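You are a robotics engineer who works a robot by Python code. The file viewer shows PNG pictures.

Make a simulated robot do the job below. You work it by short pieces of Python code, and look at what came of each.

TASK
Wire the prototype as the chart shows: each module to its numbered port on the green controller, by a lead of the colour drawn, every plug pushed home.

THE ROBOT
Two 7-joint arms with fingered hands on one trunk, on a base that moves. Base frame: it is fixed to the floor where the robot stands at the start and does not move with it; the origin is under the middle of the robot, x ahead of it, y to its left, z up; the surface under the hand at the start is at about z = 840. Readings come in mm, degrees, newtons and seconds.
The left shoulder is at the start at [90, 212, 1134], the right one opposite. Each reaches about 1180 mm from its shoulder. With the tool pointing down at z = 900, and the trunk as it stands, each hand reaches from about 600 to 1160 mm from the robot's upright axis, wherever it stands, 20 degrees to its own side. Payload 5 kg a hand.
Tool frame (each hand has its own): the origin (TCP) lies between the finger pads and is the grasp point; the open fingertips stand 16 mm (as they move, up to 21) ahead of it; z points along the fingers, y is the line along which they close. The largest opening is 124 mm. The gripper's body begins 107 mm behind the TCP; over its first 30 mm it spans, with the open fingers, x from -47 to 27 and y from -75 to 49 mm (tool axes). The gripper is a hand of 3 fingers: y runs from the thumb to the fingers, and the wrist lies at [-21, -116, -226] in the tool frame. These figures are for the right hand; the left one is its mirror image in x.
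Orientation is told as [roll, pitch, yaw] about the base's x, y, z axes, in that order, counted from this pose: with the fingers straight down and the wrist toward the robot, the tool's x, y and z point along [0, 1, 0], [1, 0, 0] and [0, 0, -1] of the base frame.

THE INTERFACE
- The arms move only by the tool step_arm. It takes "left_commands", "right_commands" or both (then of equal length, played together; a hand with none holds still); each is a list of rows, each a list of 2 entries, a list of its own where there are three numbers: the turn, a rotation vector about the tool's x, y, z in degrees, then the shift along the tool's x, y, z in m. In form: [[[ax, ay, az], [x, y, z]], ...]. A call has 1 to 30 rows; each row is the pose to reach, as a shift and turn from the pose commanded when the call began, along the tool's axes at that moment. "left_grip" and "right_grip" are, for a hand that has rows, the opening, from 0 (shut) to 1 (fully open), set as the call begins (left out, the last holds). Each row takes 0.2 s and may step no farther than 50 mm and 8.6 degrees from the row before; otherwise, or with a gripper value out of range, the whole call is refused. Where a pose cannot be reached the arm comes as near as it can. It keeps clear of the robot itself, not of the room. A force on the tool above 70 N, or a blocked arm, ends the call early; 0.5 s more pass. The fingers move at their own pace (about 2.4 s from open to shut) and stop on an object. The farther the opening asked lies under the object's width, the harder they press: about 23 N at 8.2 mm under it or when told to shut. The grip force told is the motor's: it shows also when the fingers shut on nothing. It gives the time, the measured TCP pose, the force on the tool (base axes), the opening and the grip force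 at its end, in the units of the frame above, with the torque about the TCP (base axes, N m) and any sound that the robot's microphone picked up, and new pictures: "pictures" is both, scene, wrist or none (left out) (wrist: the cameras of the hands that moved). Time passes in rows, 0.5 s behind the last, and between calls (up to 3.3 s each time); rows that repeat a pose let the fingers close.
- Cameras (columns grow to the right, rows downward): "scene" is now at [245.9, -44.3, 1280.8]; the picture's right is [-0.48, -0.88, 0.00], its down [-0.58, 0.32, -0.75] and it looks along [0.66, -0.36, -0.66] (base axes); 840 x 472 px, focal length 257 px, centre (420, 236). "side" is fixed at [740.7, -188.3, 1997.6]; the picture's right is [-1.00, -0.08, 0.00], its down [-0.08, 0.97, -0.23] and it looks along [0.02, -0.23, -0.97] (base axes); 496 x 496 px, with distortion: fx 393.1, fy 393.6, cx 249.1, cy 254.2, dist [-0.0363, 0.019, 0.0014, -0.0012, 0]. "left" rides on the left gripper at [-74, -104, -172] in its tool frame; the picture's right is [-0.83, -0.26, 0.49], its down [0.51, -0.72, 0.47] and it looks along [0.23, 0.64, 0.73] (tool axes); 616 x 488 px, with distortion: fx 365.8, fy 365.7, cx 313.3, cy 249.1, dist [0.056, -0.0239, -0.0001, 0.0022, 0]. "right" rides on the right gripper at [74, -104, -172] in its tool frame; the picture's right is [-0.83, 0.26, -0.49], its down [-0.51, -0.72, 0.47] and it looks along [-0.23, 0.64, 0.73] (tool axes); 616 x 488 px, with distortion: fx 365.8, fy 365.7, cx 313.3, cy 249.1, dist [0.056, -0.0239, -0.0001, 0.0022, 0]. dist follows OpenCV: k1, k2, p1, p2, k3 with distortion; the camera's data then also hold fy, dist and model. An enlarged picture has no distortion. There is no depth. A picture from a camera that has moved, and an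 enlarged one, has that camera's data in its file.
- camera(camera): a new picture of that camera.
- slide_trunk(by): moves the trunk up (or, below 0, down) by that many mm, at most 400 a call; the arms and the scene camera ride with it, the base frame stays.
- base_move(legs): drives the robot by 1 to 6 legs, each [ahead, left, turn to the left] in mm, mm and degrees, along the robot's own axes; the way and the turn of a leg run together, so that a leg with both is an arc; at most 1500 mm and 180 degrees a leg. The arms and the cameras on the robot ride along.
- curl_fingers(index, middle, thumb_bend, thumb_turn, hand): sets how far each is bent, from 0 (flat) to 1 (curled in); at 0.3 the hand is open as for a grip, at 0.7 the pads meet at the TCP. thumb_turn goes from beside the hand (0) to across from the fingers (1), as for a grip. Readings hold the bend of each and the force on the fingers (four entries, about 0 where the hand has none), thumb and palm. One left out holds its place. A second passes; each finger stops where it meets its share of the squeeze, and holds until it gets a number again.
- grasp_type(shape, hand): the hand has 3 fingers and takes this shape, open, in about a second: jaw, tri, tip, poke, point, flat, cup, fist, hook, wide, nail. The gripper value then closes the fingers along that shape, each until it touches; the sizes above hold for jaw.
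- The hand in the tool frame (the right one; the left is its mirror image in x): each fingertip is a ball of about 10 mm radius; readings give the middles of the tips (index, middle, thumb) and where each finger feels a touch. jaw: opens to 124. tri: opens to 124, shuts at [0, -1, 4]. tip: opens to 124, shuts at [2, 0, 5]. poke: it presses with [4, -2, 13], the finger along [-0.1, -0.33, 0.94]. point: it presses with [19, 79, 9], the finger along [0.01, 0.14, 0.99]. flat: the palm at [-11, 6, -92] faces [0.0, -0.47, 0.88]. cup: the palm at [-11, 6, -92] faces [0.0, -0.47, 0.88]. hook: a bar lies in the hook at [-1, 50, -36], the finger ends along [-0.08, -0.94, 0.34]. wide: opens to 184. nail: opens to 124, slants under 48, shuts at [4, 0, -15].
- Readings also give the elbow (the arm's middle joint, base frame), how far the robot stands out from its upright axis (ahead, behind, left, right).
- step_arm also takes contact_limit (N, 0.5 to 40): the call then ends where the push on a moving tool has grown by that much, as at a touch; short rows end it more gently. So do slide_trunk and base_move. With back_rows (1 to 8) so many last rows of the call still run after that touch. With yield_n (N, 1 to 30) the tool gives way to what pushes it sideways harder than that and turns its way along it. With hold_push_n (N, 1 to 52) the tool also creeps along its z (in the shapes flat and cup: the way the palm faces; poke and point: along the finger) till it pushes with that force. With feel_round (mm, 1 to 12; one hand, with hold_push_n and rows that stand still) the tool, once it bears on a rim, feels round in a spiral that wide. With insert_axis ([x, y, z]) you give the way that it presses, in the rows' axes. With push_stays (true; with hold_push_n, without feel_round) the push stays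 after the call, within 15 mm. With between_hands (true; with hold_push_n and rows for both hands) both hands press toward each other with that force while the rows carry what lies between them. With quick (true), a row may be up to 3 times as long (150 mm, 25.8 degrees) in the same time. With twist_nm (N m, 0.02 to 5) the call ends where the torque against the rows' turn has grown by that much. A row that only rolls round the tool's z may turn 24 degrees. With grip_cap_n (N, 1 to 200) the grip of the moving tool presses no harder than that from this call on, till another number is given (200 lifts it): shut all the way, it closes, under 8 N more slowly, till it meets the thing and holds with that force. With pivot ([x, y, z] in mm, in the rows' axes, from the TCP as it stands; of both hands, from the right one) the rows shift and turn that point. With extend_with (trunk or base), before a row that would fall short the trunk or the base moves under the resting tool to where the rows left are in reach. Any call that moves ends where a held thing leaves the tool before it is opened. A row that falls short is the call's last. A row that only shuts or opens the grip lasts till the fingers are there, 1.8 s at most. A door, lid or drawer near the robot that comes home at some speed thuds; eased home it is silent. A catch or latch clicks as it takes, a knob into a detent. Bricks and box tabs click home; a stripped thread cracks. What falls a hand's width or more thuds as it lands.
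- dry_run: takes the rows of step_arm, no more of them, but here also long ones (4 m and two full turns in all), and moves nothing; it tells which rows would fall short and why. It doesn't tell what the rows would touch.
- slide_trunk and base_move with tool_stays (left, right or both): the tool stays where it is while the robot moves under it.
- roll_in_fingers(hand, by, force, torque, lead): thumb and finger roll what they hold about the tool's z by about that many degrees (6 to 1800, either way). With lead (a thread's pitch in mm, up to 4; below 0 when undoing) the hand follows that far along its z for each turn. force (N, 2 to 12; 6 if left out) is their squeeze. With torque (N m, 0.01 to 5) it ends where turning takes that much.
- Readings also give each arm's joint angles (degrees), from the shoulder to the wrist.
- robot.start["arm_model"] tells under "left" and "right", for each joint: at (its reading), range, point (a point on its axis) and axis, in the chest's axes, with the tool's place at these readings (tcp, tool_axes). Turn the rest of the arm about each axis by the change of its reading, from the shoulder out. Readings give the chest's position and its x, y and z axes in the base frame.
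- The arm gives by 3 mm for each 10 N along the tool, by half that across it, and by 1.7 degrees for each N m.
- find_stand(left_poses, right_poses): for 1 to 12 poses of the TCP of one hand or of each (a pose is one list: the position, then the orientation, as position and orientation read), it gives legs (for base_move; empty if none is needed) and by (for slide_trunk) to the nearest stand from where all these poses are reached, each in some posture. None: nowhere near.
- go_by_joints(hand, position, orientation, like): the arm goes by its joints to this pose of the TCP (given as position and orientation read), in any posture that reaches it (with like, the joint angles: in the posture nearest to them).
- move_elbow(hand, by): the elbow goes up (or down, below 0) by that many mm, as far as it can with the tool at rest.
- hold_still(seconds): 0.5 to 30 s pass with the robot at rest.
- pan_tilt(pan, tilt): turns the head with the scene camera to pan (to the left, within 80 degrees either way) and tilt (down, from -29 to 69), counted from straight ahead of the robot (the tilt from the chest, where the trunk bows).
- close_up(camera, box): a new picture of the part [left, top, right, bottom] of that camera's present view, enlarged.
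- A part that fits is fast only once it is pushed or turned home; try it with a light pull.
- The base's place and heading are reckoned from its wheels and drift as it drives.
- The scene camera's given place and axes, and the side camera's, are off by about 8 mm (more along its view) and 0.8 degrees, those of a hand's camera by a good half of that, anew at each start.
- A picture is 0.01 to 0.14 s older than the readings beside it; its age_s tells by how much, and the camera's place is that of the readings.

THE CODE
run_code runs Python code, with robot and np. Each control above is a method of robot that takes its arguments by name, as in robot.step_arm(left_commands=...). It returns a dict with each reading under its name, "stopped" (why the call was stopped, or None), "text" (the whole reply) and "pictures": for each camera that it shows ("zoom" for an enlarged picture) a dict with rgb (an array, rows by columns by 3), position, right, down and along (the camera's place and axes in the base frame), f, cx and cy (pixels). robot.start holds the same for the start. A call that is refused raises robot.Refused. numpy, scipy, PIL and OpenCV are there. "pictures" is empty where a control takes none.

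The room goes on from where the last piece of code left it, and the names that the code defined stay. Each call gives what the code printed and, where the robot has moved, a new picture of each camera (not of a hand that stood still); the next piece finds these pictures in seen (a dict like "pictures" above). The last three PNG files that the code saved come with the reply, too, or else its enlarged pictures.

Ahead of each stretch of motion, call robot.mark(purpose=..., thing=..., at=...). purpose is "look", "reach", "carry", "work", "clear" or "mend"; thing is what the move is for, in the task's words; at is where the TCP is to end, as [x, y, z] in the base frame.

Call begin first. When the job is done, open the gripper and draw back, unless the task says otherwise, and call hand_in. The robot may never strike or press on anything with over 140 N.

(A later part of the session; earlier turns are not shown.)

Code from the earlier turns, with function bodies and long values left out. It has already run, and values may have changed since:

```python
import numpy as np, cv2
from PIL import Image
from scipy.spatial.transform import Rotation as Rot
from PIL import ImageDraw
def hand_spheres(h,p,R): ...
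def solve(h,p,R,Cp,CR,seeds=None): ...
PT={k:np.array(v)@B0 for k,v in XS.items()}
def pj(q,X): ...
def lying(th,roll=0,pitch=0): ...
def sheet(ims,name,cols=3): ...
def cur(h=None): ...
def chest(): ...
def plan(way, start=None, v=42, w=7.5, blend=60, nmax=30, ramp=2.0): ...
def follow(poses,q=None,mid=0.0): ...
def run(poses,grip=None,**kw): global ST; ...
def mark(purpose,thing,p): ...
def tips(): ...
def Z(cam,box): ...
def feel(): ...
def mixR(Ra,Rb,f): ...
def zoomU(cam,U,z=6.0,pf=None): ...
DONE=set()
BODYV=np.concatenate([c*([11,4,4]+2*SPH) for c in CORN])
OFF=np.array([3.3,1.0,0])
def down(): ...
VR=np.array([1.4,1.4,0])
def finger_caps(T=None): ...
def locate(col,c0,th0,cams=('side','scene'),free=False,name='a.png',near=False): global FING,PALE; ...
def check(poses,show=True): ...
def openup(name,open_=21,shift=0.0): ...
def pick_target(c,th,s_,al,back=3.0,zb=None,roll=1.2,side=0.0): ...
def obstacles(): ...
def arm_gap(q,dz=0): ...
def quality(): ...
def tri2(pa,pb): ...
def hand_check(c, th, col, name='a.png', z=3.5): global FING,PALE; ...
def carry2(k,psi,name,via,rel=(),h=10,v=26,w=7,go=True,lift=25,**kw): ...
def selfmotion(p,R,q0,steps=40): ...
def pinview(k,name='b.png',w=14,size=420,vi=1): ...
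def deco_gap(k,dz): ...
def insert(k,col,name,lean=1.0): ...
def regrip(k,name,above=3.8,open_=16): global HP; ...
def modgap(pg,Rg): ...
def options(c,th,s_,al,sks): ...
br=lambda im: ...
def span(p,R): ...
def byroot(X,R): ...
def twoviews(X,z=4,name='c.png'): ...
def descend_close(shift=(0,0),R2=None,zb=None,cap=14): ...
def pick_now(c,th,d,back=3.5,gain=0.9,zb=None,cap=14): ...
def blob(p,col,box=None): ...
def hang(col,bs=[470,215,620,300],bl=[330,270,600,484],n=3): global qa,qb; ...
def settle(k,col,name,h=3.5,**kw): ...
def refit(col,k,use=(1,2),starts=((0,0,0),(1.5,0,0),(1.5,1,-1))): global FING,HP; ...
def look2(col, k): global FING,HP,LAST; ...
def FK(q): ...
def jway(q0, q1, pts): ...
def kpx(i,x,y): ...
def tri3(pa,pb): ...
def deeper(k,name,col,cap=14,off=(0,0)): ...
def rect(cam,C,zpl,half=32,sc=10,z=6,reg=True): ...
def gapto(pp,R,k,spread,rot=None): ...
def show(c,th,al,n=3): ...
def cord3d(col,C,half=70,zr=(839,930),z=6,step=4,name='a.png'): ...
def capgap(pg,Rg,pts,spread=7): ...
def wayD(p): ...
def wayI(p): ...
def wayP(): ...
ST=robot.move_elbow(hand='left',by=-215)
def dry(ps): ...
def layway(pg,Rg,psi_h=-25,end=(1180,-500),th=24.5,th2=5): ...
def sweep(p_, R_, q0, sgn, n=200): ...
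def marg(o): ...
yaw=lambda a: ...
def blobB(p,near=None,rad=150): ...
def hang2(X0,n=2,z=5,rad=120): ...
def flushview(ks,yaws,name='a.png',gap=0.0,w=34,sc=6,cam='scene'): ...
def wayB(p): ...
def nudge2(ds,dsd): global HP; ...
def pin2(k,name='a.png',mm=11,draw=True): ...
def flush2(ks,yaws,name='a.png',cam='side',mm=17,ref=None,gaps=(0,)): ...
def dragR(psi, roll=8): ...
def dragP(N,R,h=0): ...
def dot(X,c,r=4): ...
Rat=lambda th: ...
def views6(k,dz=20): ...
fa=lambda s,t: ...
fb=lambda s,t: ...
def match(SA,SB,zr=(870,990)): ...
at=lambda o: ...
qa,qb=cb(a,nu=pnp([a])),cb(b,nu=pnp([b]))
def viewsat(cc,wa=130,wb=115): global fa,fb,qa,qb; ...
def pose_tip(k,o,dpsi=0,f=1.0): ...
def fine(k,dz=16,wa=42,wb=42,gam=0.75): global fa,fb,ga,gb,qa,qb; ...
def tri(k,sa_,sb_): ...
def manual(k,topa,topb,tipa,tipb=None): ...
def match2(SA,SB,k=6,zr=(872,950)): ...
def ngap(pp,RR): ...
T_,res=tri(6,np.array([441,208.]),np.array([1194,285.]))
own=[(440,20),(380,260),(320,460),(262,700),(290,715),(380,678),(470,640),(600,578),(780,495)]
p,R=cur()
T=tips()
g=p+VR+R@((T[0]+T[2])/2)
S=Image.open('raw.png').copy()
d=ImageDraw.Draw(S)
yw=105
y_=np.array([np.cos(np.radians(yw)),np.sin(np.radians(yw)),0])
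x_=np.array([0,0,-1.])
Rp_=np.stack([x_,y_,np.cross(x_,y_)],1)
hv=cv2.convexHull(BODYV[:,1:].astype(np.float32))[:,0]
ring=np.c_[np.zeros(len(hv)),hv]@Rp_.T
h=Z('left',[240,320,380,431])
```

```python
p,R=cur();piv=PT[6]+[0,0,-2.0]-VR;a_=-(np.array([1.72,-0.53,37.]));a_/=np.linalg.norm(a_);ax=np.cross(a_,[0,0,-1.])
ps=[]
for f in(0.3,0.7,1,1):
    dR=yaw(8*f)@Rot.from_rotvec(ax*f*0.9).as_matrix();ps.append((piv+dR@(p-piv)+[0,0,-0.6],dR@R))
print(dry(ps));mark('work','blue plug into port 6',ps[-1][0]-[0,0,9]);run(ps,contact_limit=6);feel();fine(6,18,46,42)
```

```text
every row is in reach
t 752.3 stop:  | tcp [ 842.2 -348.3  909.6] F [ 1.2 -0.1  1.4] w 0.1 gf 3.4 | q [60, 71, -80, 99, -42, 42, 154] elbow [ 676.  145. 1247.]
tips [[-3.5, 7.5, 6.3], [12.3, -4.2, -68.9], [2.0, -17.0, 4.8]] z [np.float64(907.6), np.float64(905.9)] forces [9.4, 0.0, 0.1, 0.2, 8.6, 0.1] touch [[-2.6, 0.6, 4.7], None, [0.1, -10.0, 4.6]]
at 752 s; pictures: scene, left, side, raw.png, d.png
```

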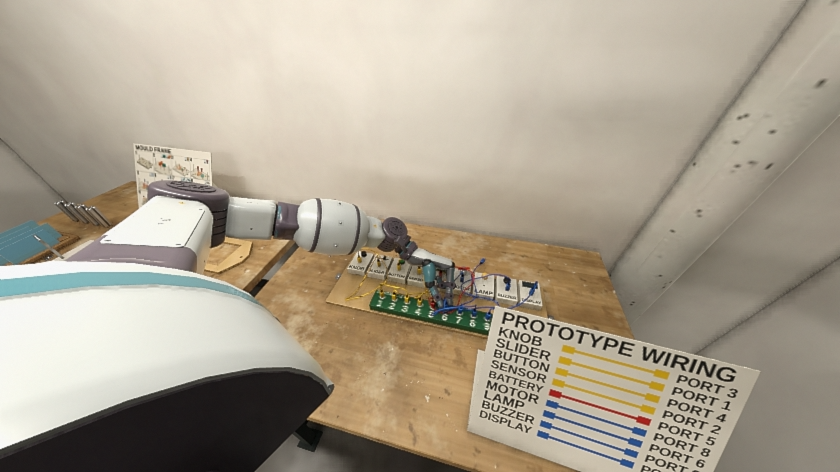

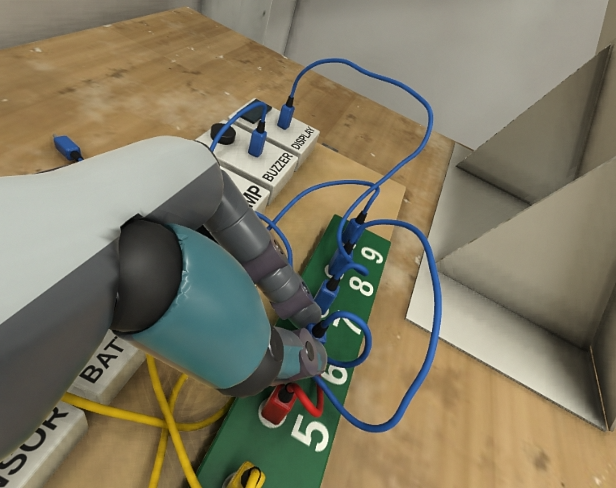

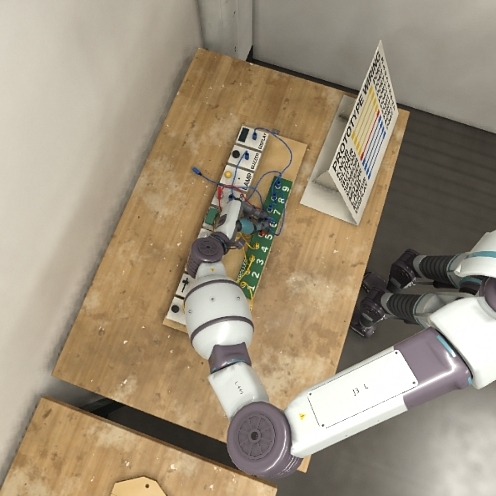

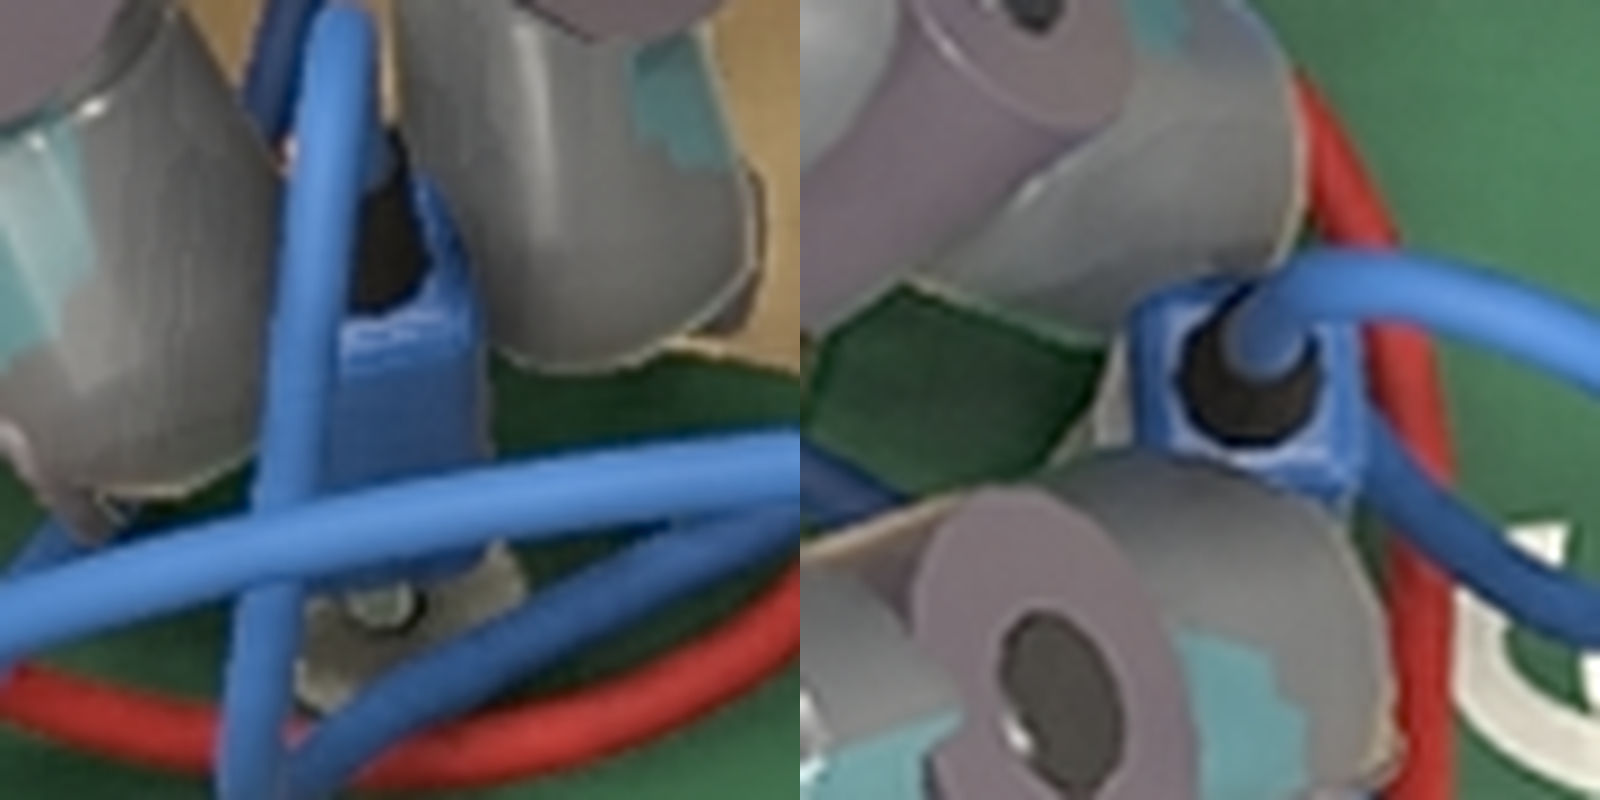

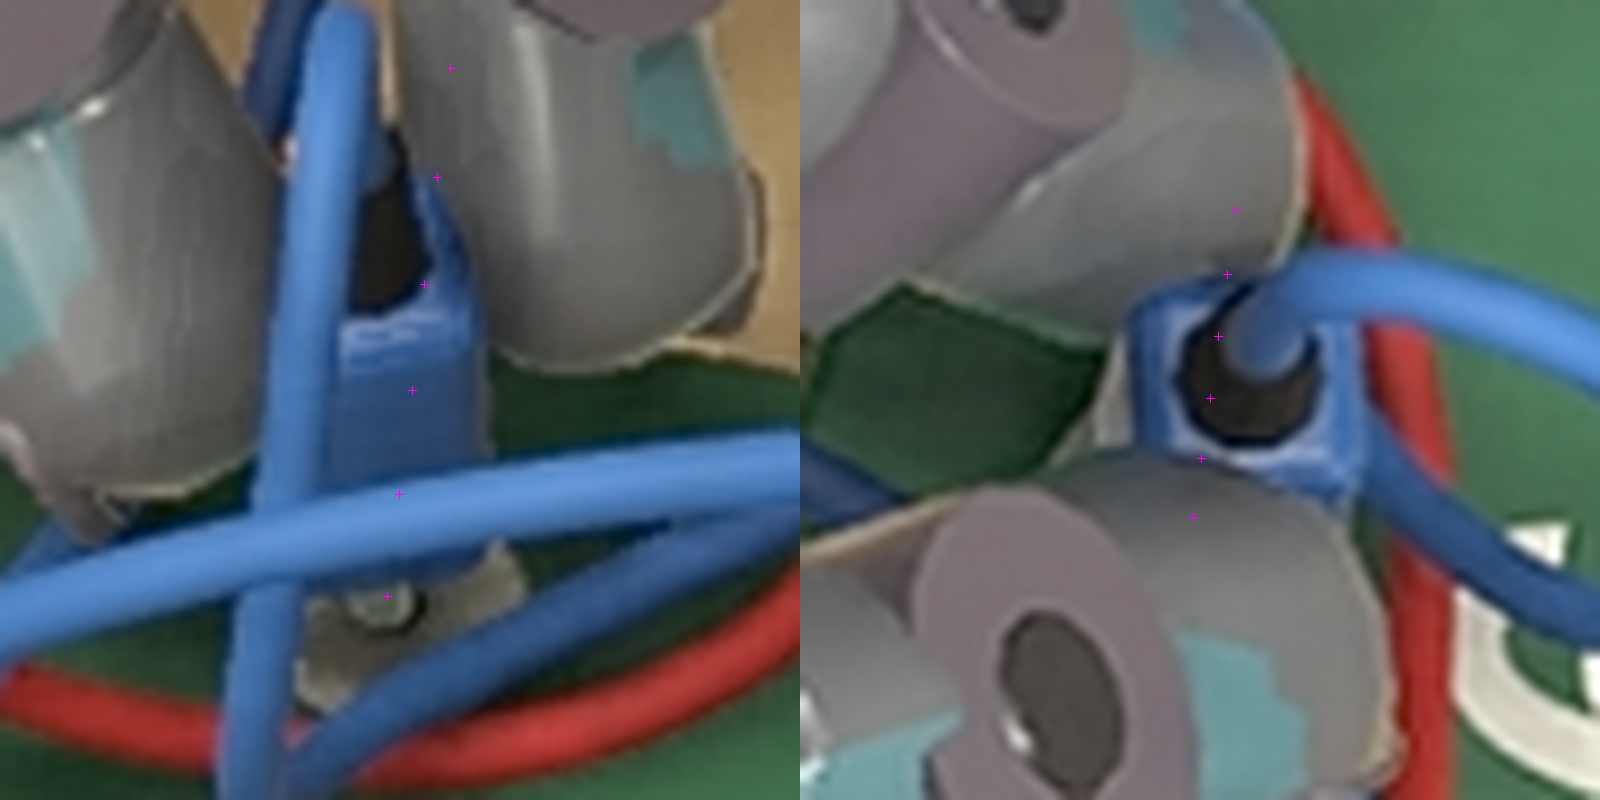

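```python
T_,res=tri(6,np.array([368,260.]),np.array([1248,372.]));print('top',T_,res,'depth',39.8-T_[2])
own=[(338,20),(305,300),(270,600),(250,790),(310,780),(380,715),(470,662),(600,590),(780,515)]
match2(own,[(1590,615),(1500,560),(1430,500),(1380,430)])
p,R=cur();T=tips();g=p+VR+R@((T[0]+T[2])/2);print('pinch',(g-PT[6]).round(1))
```

```text
top [-2.4   2.97 34.77] [ 3. -1.  0.  3.] depth 5.029999999999994
(1590, 615) [[-21.8, 2.4, 13.1], [-22.2, 4.9, 20.9]]
(1500, 560) [[-16.3, 0.0, 9.6], [-17.1, 5.3, 26.1]]
(1430, 500) [[-11.8, -2.4, 7.9], [-13.1, 5.6, 32.6]]
(1380, 430) [[-8.0, -5.4, 7.1], [-10.0, 5.8, 41.6]]
pinch [ 0.8  6.  29.9]
at 752 s; pictures: none, as the robot has not moved
```

```python
p,R=cur();o=np.array([1.2,-2.6,0]);piv=PT[6]-VR;ps=[]
for f,g_ in zip((0.5,1,1,1,1,1,1,1,1,1),(0,0,0,0,0.25,0.5,0.75,1,1,1)):
    dR=yaw(-6*g_);ps.append((piv+dR@(p+o*f-piv),dR@R))
mark('work','blue plug into port 6',p+o-[0,0,9]);run(ps,hold_push_n=17,insert_axis=down(),grip_cap_n=200);feel();print('pressed',(p-cur()[0]).round(1));fine(6,14,46,42)
```

```text
t 754.7 stop:  | tcp [ 844.  -349.4  899.4] F [ 0.3  3.3 16.6] w 0.1 gf 23.3 | q [61, 68, -79, 94, -42, 48, 151] elbow [ 690.  128. 1234.]
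    heard: snap
tips [[-3.5, 7.5, 6.3], [13.3, -2.6, -70.1], [1.7, -15.6, 4.8]] z [np.float64(897.5), np.float64(895.9)] forces [28.6, 0.1, 0.0, 0.1, 31.7, 0.0] touch [[-2.7, 2.2, 4.8], None, [0.8, -9.5, 5.2]]
pressed [-1.8  1.2 10.2]
at 755 s; pictures: scene, left, side, raw.png, d.png
```

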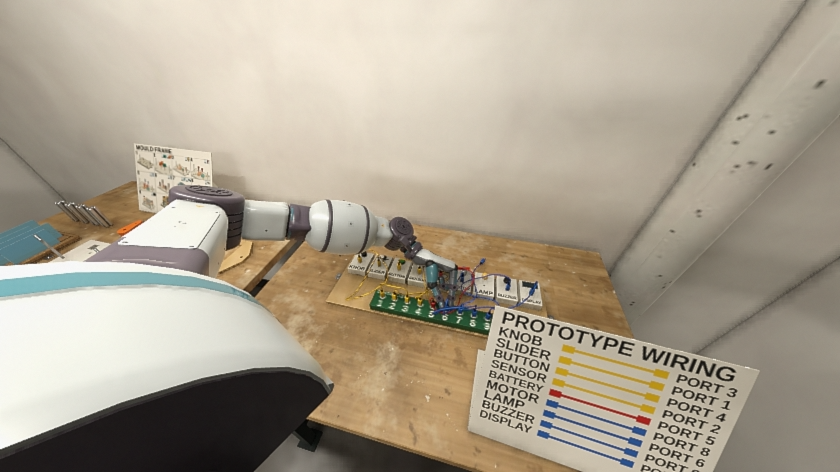

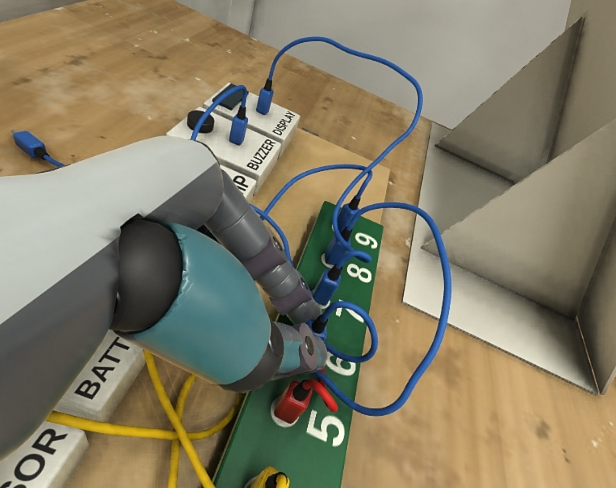

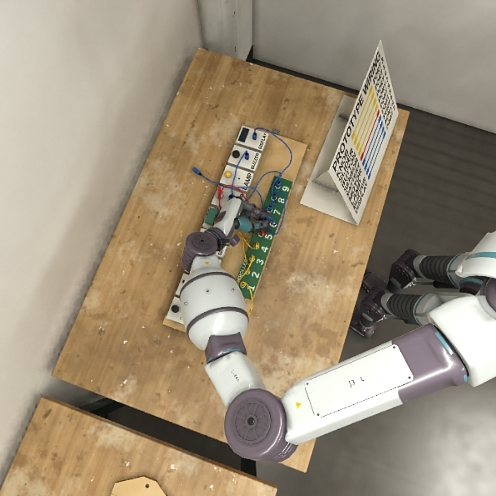

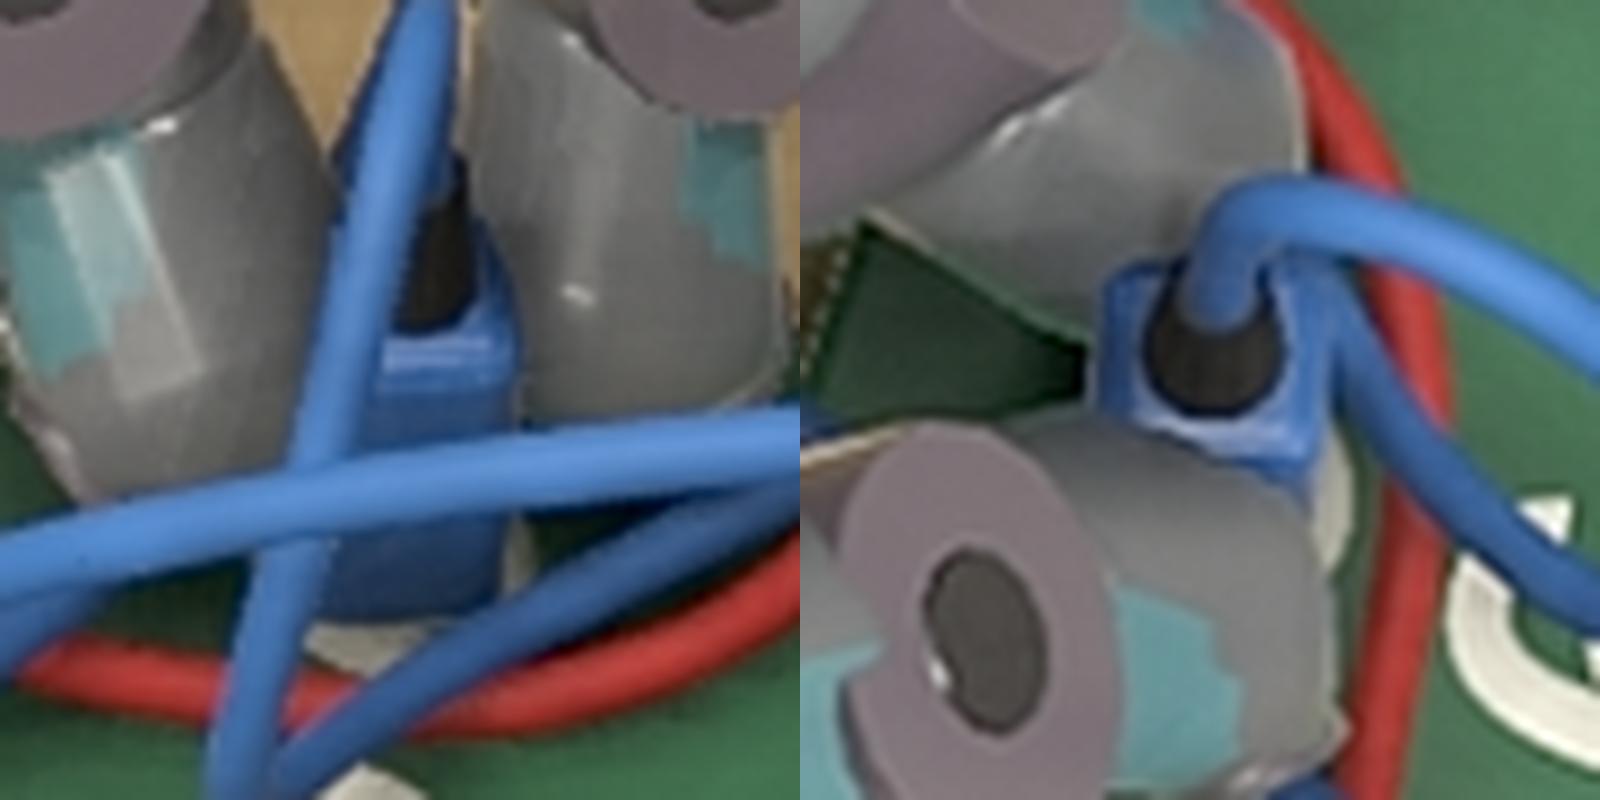

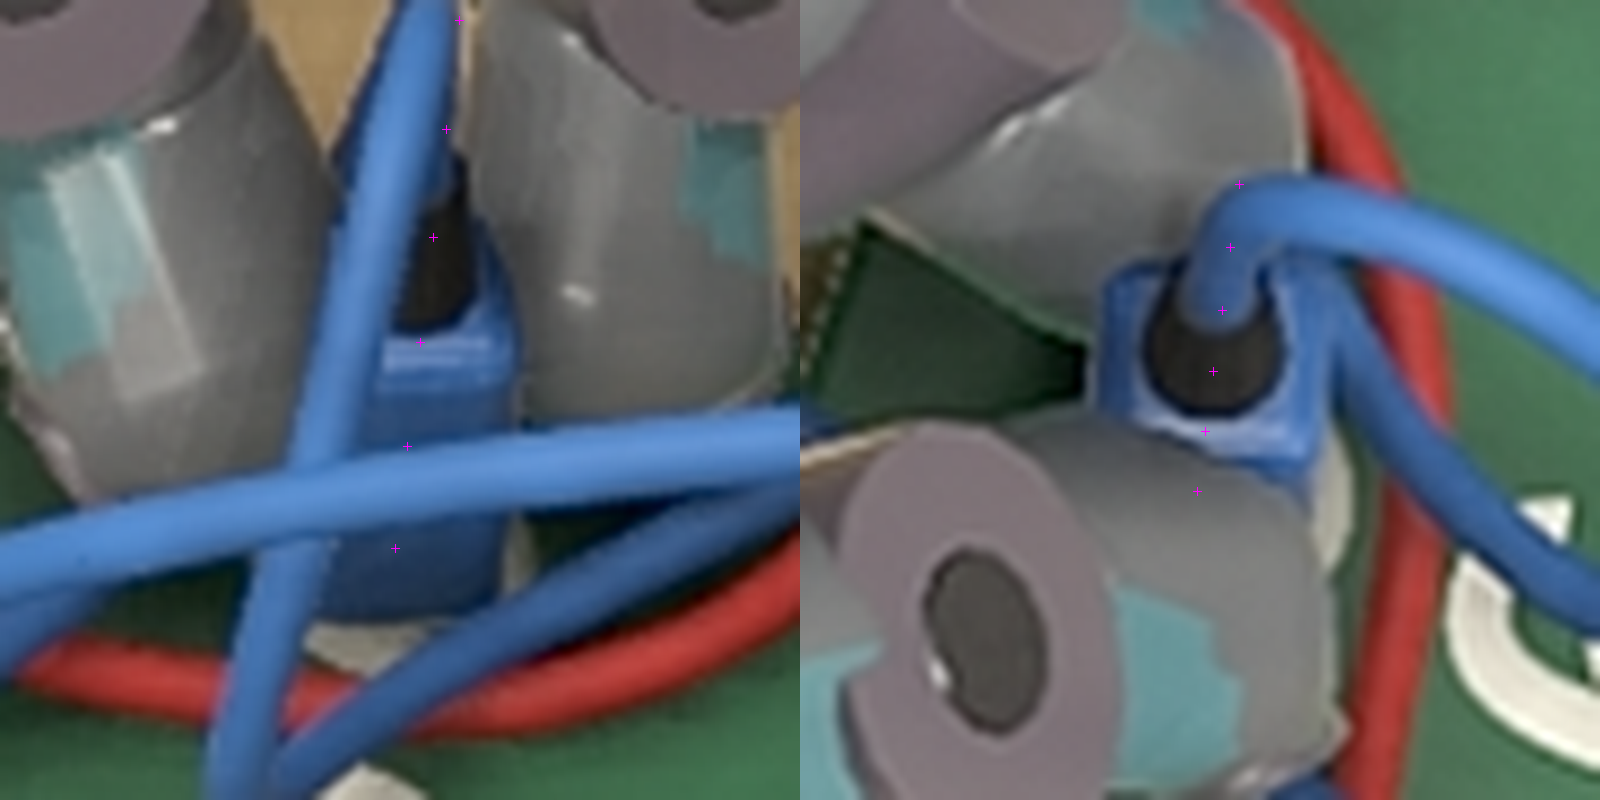

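```python
T_,res=tri(6,np.array([416,282.]),np.array([1214,347.]));print('top',T_,res,'(26 = flush)')
DONE.add(6)
openup('blue plug in port 6',15,shift=1.5);feel()
viewsat(PT[6]+[15,0,28],130,115)
cf,thf=locate('B',np.array([1096,-447,847.]),-23,cams=('side','scene'),name='b.png',free=True)
```

```text
top [ 0.04  0.6  25.55] [ 1. -0.  0.  1.] (26 = flush)
t 756.6 stop:  | tcp [ 845.2 -353.6  899.4] F [1.  1.4 0.6] w 16.5 gf 0.1 | q [61, 68, -80, 95, -42, 47, 151] elbow [ 688.  128. 1236.]
tips [[-2.1, 17.9, 5.5], [13.0, -4.7, -56.5], [0.0, -19.3, 3.7]] z [np.float64(896.3), np.float64(898.1)] forces [0.0, 0.0, 0.1, 0.0, 3.3, 0.0] touch [None, None, [-1.3, -12.5, 4.6]]
plug at [1096.3 -447.   847.8] th -23.0 change [ 0.3  0.   0.8 -0.  -0.5  6.7]
at 757 s; pictures: scene, left, side, d.png, b.png
```

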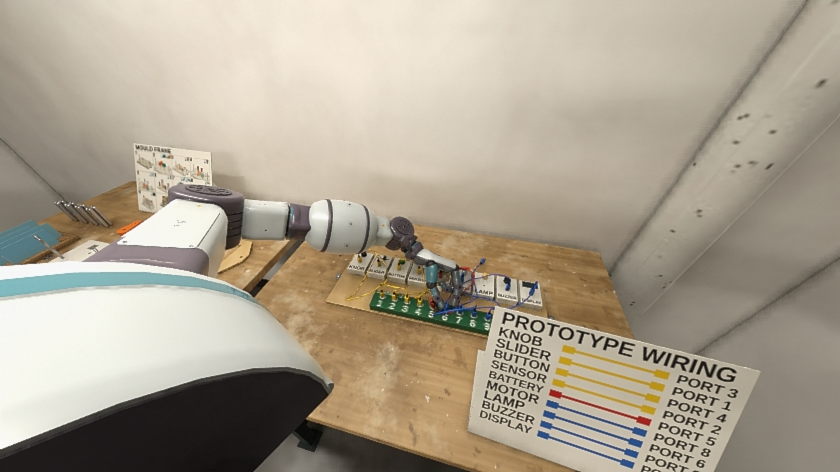

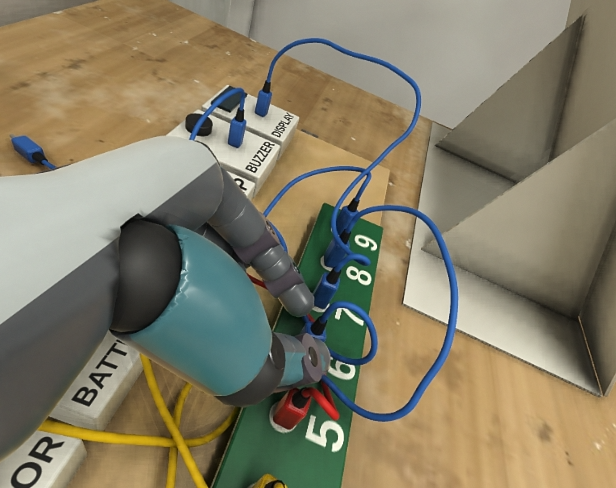

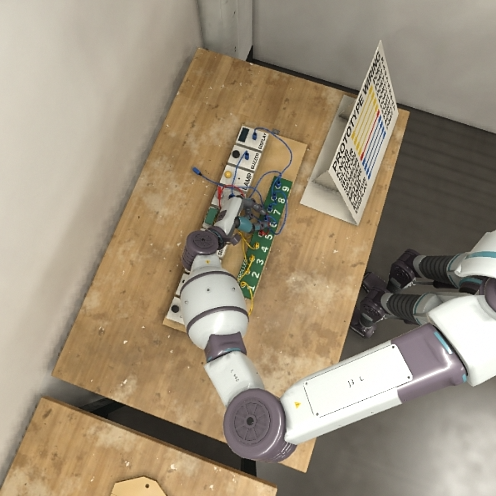

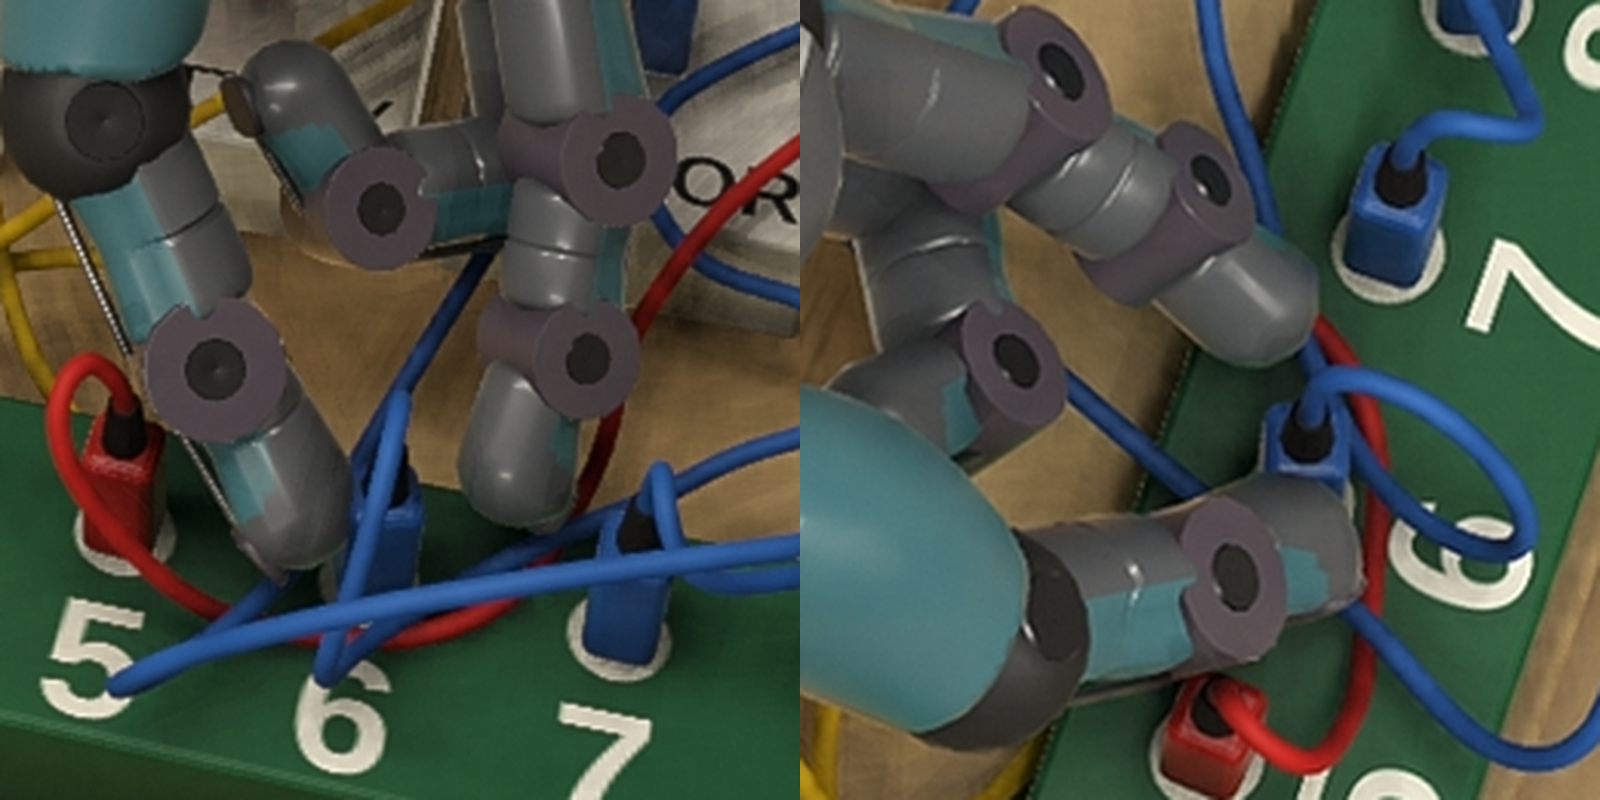

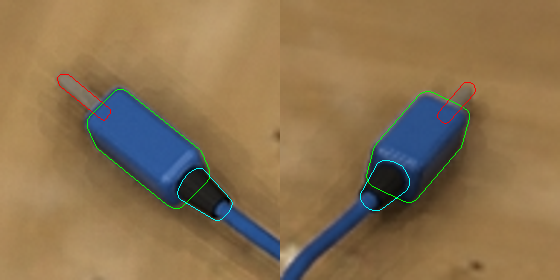

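```python
Cp,CR=chest()
def modgap2(pg,Rg):
    S,r=hand_spheres('left',pg+OFF,Rg);nm=['cam','camarm','wrist','h1','h2','h3','h4','th1','ix','mid','th2']
    for i,(a_,b_,r_) in enumerate(finger_caps()):
        s=np.sign((a_[1]+b_[1])/2+1.5)*8*np.array([0,1,0])
        for f in(0,.33,.67,1): S=np.r_[S,[pg+OFF+Rg@(a_+s+f*(b_-a_))]];r=np.r_[r,r_];nm.append('f%d'%i)
    O,ro=obstacles();O=np.r_[O,[PT['motor']+[38,d_,26] for d_ in(-16,16)],[PT['battery']+[38,d_,4] for d_ in(-16,16)]];ro=np.r_[ro,4,4,13,13];g=[]
    for s,rr in zip(S,r):
        e=np.maximum(0,[max(919-s[0],s[0]-1016),max(-633-s[1],s[1]-10),s[2]-877]);g.append(min(np.linalg.norm(e),(np.linalg.norm(O-s,axis=1)-ro).min())-rr)
    i=np.argsort(g)[:2];return [(nm[j],round(g[j])) for j in i]
for al in(57,52,48,44):
    for sk in(-12,-18,-24,-29):
        pg_,Rg_=pick_target(cf,thf+sk,1,al,back=4.5,roll=0.5)
        S=solve('left',pg_,Rg_,Cp,CR,seeds=[np.radians([75,40,-80,60,-40,75,40])])
        print(al,sk,modgap2(pg_,Rg_),(round(S[0][0]),arm_gap(S[0][1])[0]) if S else None)
im=rect('side',np.array([1060,-430.]),850,half=75,sc=5,z=6,reg=False);a=zoomU('scene',np.array([1070,-435,850.]),z=6)
sheet([im,Image.fromarray(a['rgb'])],'a.png',2)
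```

```text
57 -12 [('cam', -24), ('h3', -10)] (65, 26)
57 -18 [('cam', -21), ('h3', -5)] (69, 28)
57 -24 [('h4', -4), ('ix', 0)] (69, 32)
57 -29 [('h4', -3), ('ix', 1)] (63, 39)
52 -12 [('cam', -14), ('h3', 0)] (65, 42)
52 -18 [('cam', -5), ('h3', 4)] (69, 45)
52 -24 [('h4', 3), ('ix', 5)] (68, 50)
52 -29 [('h4', 5), ('ix', 5)] (63, 56)
48 -12 [('cam', -2), ('f9', 4)] (66, 55)
48 -18 [('cam', 5), ('f9', 7)] (70, 59)
48 -24 [('ix', 8), ('f9', 9)] (68, 64)
48 -29 [('ix', 9), ('f9', 9)] (62, 70)
44 -12 [('f9', 9), ('f9', 9)] (66, 67)
44 -18 [('f9', 10), ('ix', 12)] (70, 73)
44 -24 [('ix', 12), ('f9', 12)] (67, 78)
44 -29 [('ix', 12), ('f9', 13)] (60, 83)
at 757 s; pictures: a.png
```

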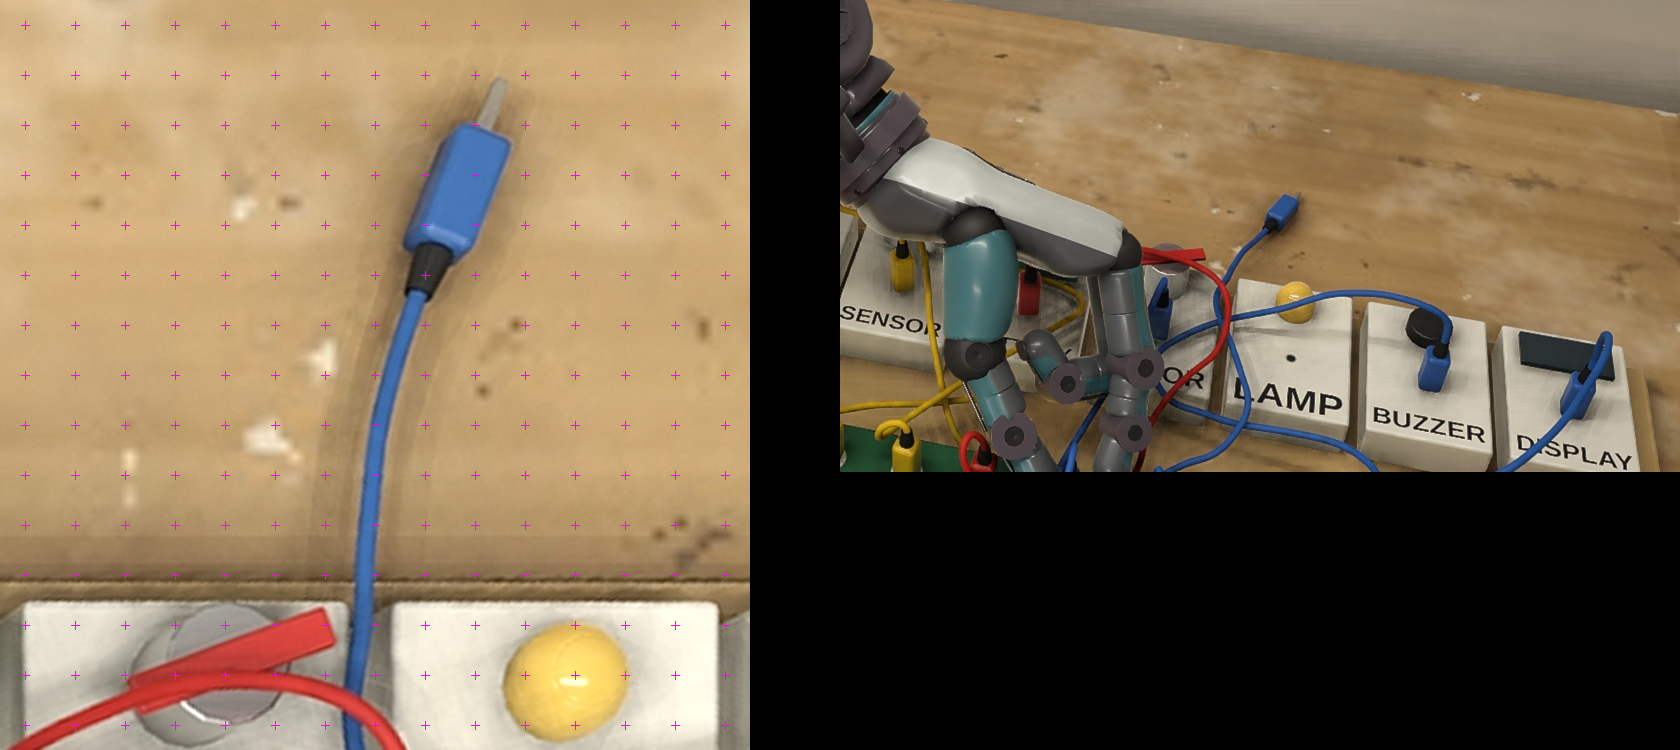

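```python
_ob=obstacles
def obstacles():
    O,ro=_ob();E=[np.array([987,-371,903.])*(1-f)+np.array([998,-411,903.])*f for f in np.linspace(0,1,6)]
    return np.r_[O,E],np.r_[ro,[5]*6]
SK=-22;AL=48
pg,Rg=pick_target(cf,thf+SK,1,AL,back=4.3,roll=0.5);print(modgap2(pg,Rg),modgap2(pg+[0,0,25],Rg))
p,R=cur();p0=p-2.5*R[:,1]-3*R[:,2]
way=[(p0,R),(p0-18*R[:,2]+[0,0,8],R),(p0+[30,0,105],R),(np.array([985,-400,1040.]),mixR(R,Rg,0.5)),(pg+[0,0,105],mixR(R,Rg,0.95)),(pg+[0,0,60],Rg),(pg+[0,0,28],Rg)]
ps=plan(way,v=24,w=7.5,blend=30,ramp=3);r=check(ps);o=follow(ps);print(marg(o),min(arm_gap(a[4])[0] for a in o))
for i in range(0,len(ps),2):print(ps[i][0].round(0),np.degrees(o[i][4]).round(0),arm_gap(o[i][4])[0],modgap2(*ps[i])[0])
```

```text
[('h4', 3), ('f9', 6)] [('f9', 21), ('ix', 22)]
26 rows; model ok True margin 13 arm clr(chart,table,wall) [317.  88. 164.] hand clr [212.   4. 164.] end q [ 56.  50. -58.  74. -54.  48.  43.] elbow [ 727.   21. 1144.]
dry: every row is in reach
[98, 73, 68, 47, 107, 61, 13] 67
[ 846. -351.  902.] [ 61.  68. -79.  95. -42.  48. 151.] 67 ('f1', -10)
[ 859. -345.  929.] [ 63.  69. -79.  95. -42.  50. 153.] 94 ('f4', 5)
[ 869. -348.  974.] [ 67.  71. -78.  97. -43.  52. 157.] 140 ('f4', 47)
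[ 886. -355. 1010.] [ 70.  70. -77.  97. -45.  54. 157.] 183 ('f4', 85)
[ 914. -368. 1018.] [ 71.  68. -75.  96. -49.  54. 147.] 206 ('f5', 98)
[ 941. -380. 1027.] [ 72.  67. -73.  95. -52.  54. 137.] 222 ('f4', 92)
[ 969. -393. 1035.] [ 72.  65. -70.  94. -54.  53. 125.] 233 ('f4', 95)
[ 997. -405. 1031.] [ 71.  63. -68.  92. -56.  52. 112.] 231 ('f4', 98)
[1026. -417. 1008.] [ 69.  61. -66.  89. -57.  50.  96.] 209 ('f4', 85)
[1055. -430.  986.] [ 65.  58. -63.  85. -57.  49.  79.] 183 ('f5', 87)
[1084. -442.  963.] [ 62.  54. -60.  81. -56.  49.  60.] 155 ('f6', 84)
[1088. -444.  918.] [ 58.  52. -58.  77. -55.  48.  48.] 109 ('f8', 47)
[1088. -444.  887.] [ 56.  50. -58.  75. -54.  48.  44.] 82 ('ix', 27)
at 757 s; pictures: scene, side
```

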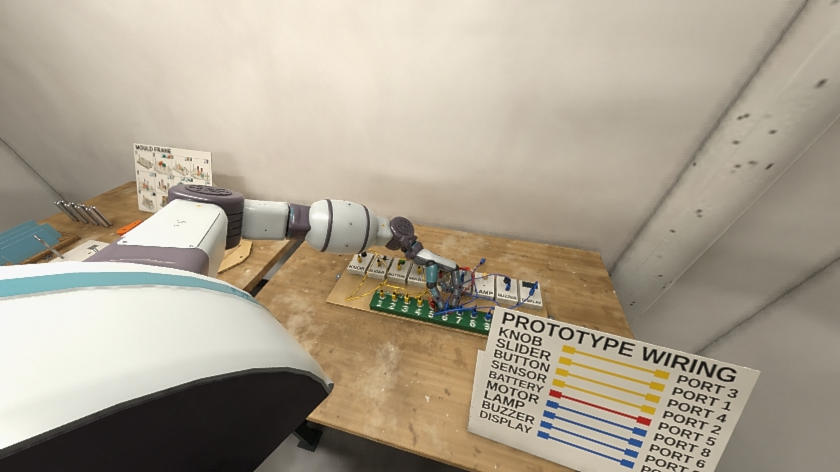

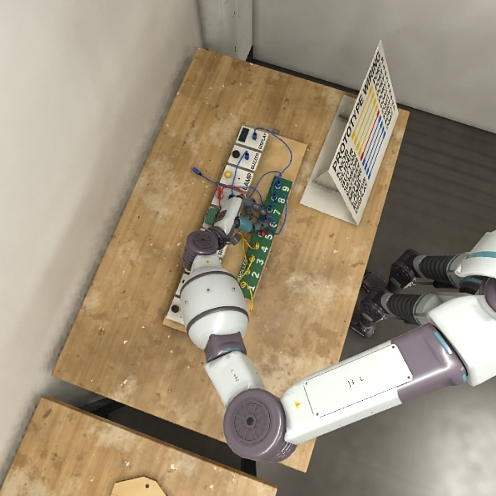

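```python
SK=-24;AL=46
pg,Rg=pick_target(cf,thf+SK,1,AL,back=4.3,roll=0.5);print(modgap2(pg,Rg))
p,R=cur();p0=p-2.5*R[:,1]-3*R[:,2]
ps0=plan([(p0,R),(p0-16*R[:,2]+[0,0,9],R),(p0+[18,4,48],R)],v=12,blend=10,ramp=2)
way=[(p0+[30,0,108],R),(np.array([985,-400,1040.]),mixR(R,Rg,0.5)),(pg+[0,0,105],mixR(R,Rg,0.95)),(pg+[0,0,60],Rg),(pg+[0,0,26],Rg)]
ps=plan([(p0,R),(p0-16*R[:,2]+[0,0,9],R)]+way,v=22,w=7.5,blend=20,ramp=4.5);r=check(ps)
if 'every row is in reach' in r['text'] and len(ps)<=30:
    mark('reach','blue plug for the LAMP',pg);run(ps);feel()
    cf,thf=locate('B',cf,thf,cams=('side','scene'),name='b.png',free=True,near=True)
    viewsat(cf+[-20,10,20],130,115)
```

```text
[('f9', 7), ('h4', 7)]
28 rows; model ok True margin 13 arm clr(chart,table,wall) [317.  88. 152.] hand clr [210.   3. 153.] end q [ 57.  49. -58.  72. -55.  52.  44.] elbow [ 734.   13. 1147.]
dry: every row is in reach
t 762.6 stop:  | tcp [1087.  -444.4  878.9] F [-0.7 -0.4  0.2] w 14.9 gf 0.1 | q [57, 49, -58, 72, -55, 52, 44] elbow [ 730.   12. 1144.]
tips [[-2.1, 17.9, 5.5], [13.4, -4.1, -57.9], [-0.4, -18.3, 4.8]] z [np.float64(874.9), np.float64(873.9)] forces [0.0, 0.0, 0.0, 0.1, 0.0, 0.0] touch None
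plug at [1104.7 -473.2  855.5] th 3.7 change [  8.3 -26.2   7.7  26.7 -10.2  14.8]
at 763 s; pictures: scene, left, side, b.png, d.png
```

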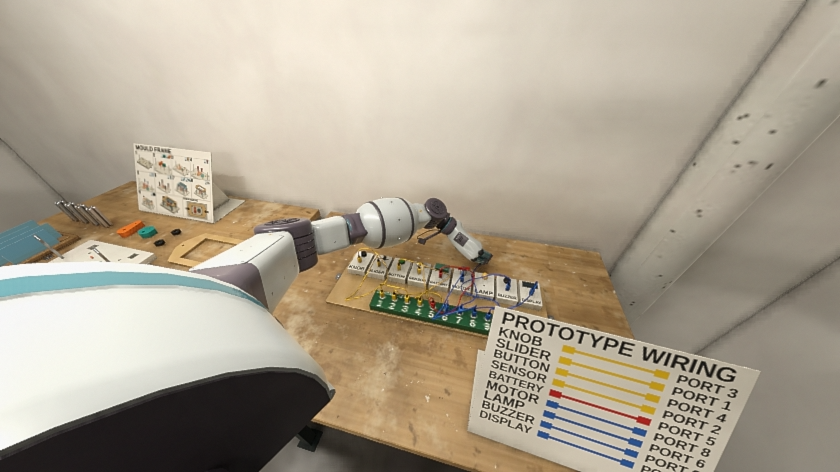

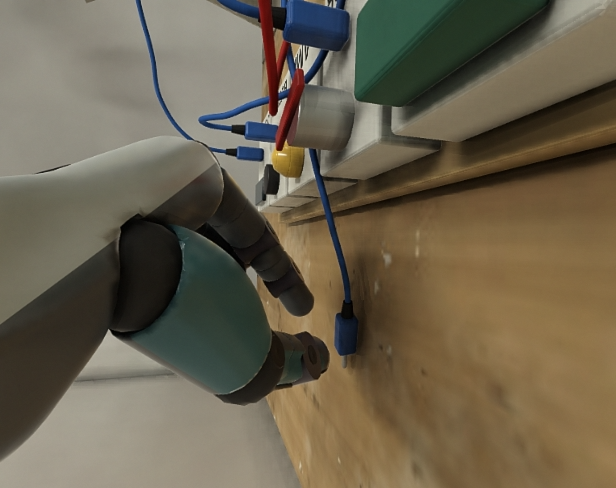

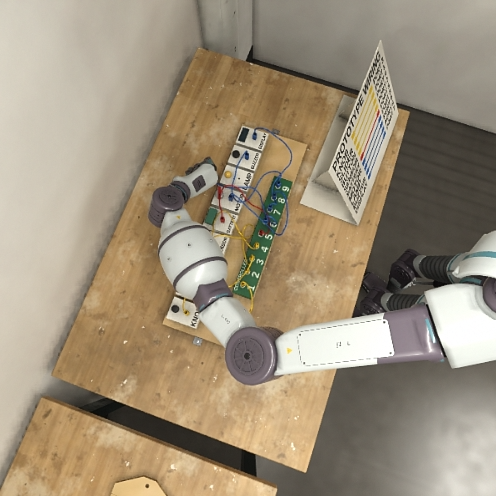

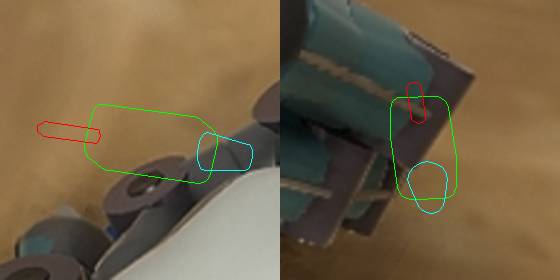

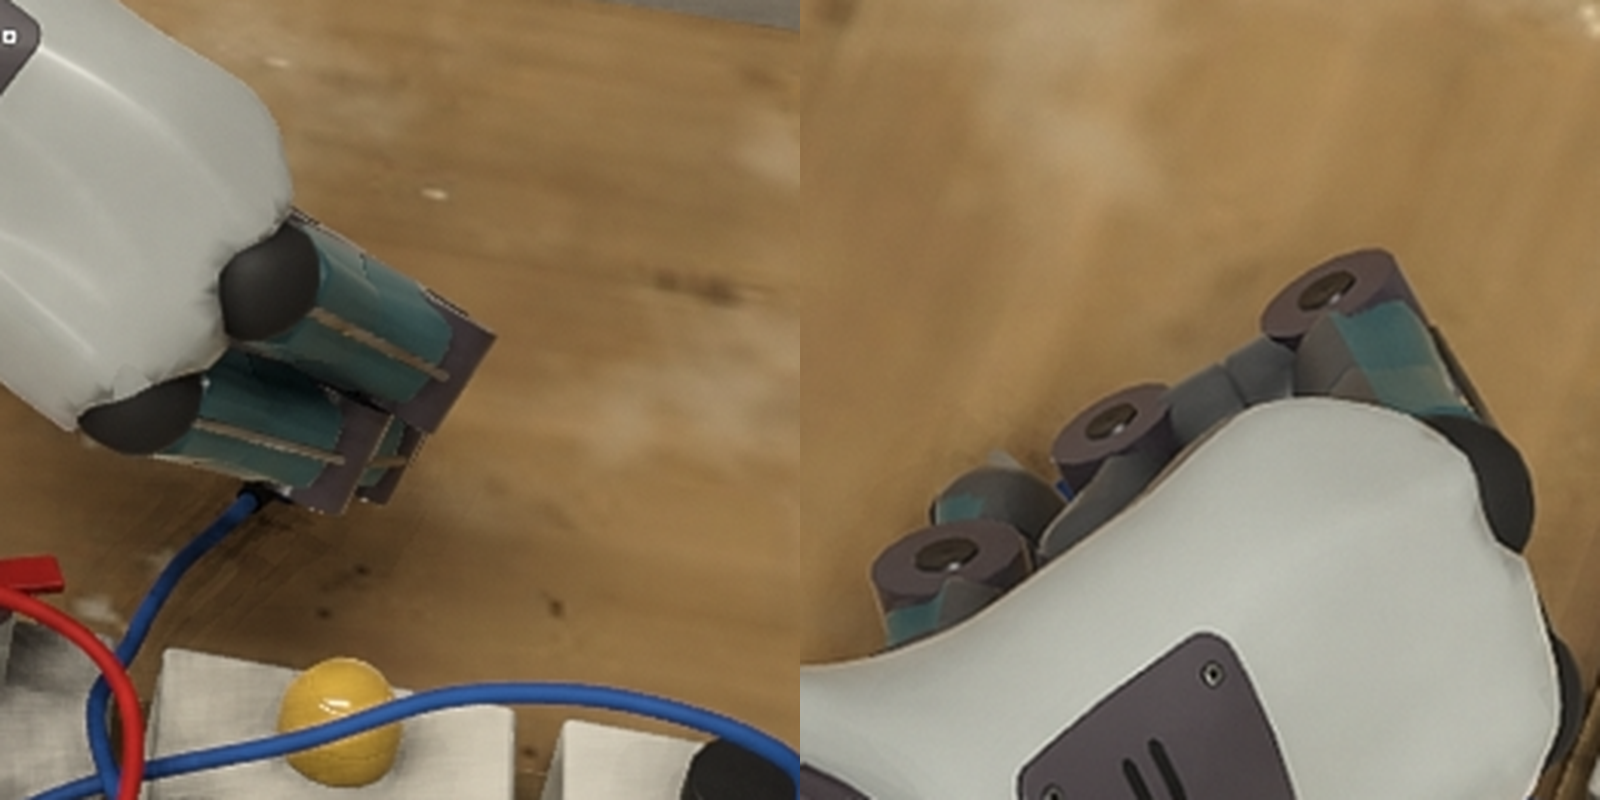

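```python
cf,thf=np.array([1096.3,-447.0,847.8]),-23.0
Rl=lying(thf,0,6.7);print(Rl[:,0]);print('relief end in the scene picture expected at',[np.round((np.array(pj(qa,cf-s*Rl[:,0])[0][0])-fa(0,0))*800/260) for s in(13,22)])
d=hand_check(cf,thf,'B')
```

```text
[ 0.91 -0.39 -0.12]
relief end in the scene picture expected at [array([272., 476.]), array([253., 498.])]
pinch from plug centre (along, across, up) [-5.9 -1.4 26.3] | view shift [-1.9 -1.3  1.4] | by reading [-5.   0.9 27.2]
at 763 s; pictures: a.png
```

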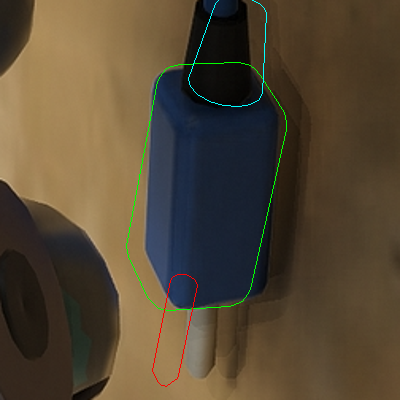

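```python
p,R=cur();sh=lying(thf)@np.array([1.2,1.3,0])
run([(p+sh*f+[0,0,-dz],R) for f,dz in((0.3,2),(0.7,6),(1,10))],grip=26/124,contact_limit=3)
ok=descend_close(shift=(0,0),zb=851.8,cap=14);print('held',ok);quality()
h=Z('left',[255,275,385,378]);Image.fromarray(np.clip((h['rgb']/255.)**0.6*290,0,255).astype(np.uint8)).save('a.png')
```

```text
t 763.6 stop:  | tcp [1088.1 -443.   869.7] F [ 0.1 -0.4  0.3] w 25.2 gf 0.1 | q [56, 49, -58, 71, -55, 52, 43] elbow [ 733.    8. 1142.]
t 765.9 stop: stopped in row 9 (left hand): the force on the tool changed by as much as w | tcp [1087.4 -442.3  857.4] F [-0.3  0.5  2.4] w 26.5 gf 0.1 | q [56, 48, -58, 70, -55, 52, 41] elbow [ 733.    5. 1140.]
tips [[-2.5, 22.1, 5.4], [13.4, -4.1, -57.9], [1.0, -24.2, 3.4]] z [np.float64(853.4), np.float64(854.0)] forces [0.1, 0.0, 0.1, 0.0, 2.0, 0.0] touch [None, None, [-3.3, -28.5, 16.3]]
t 768.3 stop:  | tcp [1088.6 -443.4  854.8] F [-0.8 -0.2  2.5] w 8.7 gf 14.6 | q [56, 48, -58, 70, -54, 52, 41] elbow [ 732.    4. 1139.]
tips [[-3.5, 9.5, 5.3], [13.0, -3.9, -69.5], [1.1, -16.0, 3.2]] z [np.float64(849.3), np.float64(852.2)] forces [15.4, 0.1, 0.0, 0.1, 12.7, 0.0] touch [[-3.7, 5.2, 5.7], None, [0.3, -7.6, 3.7]]
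held True
touches below the pinch line [ 1.2 -0.6] pinch height 850.8
at 768 s; pictures: scene, left, side, a.png
```

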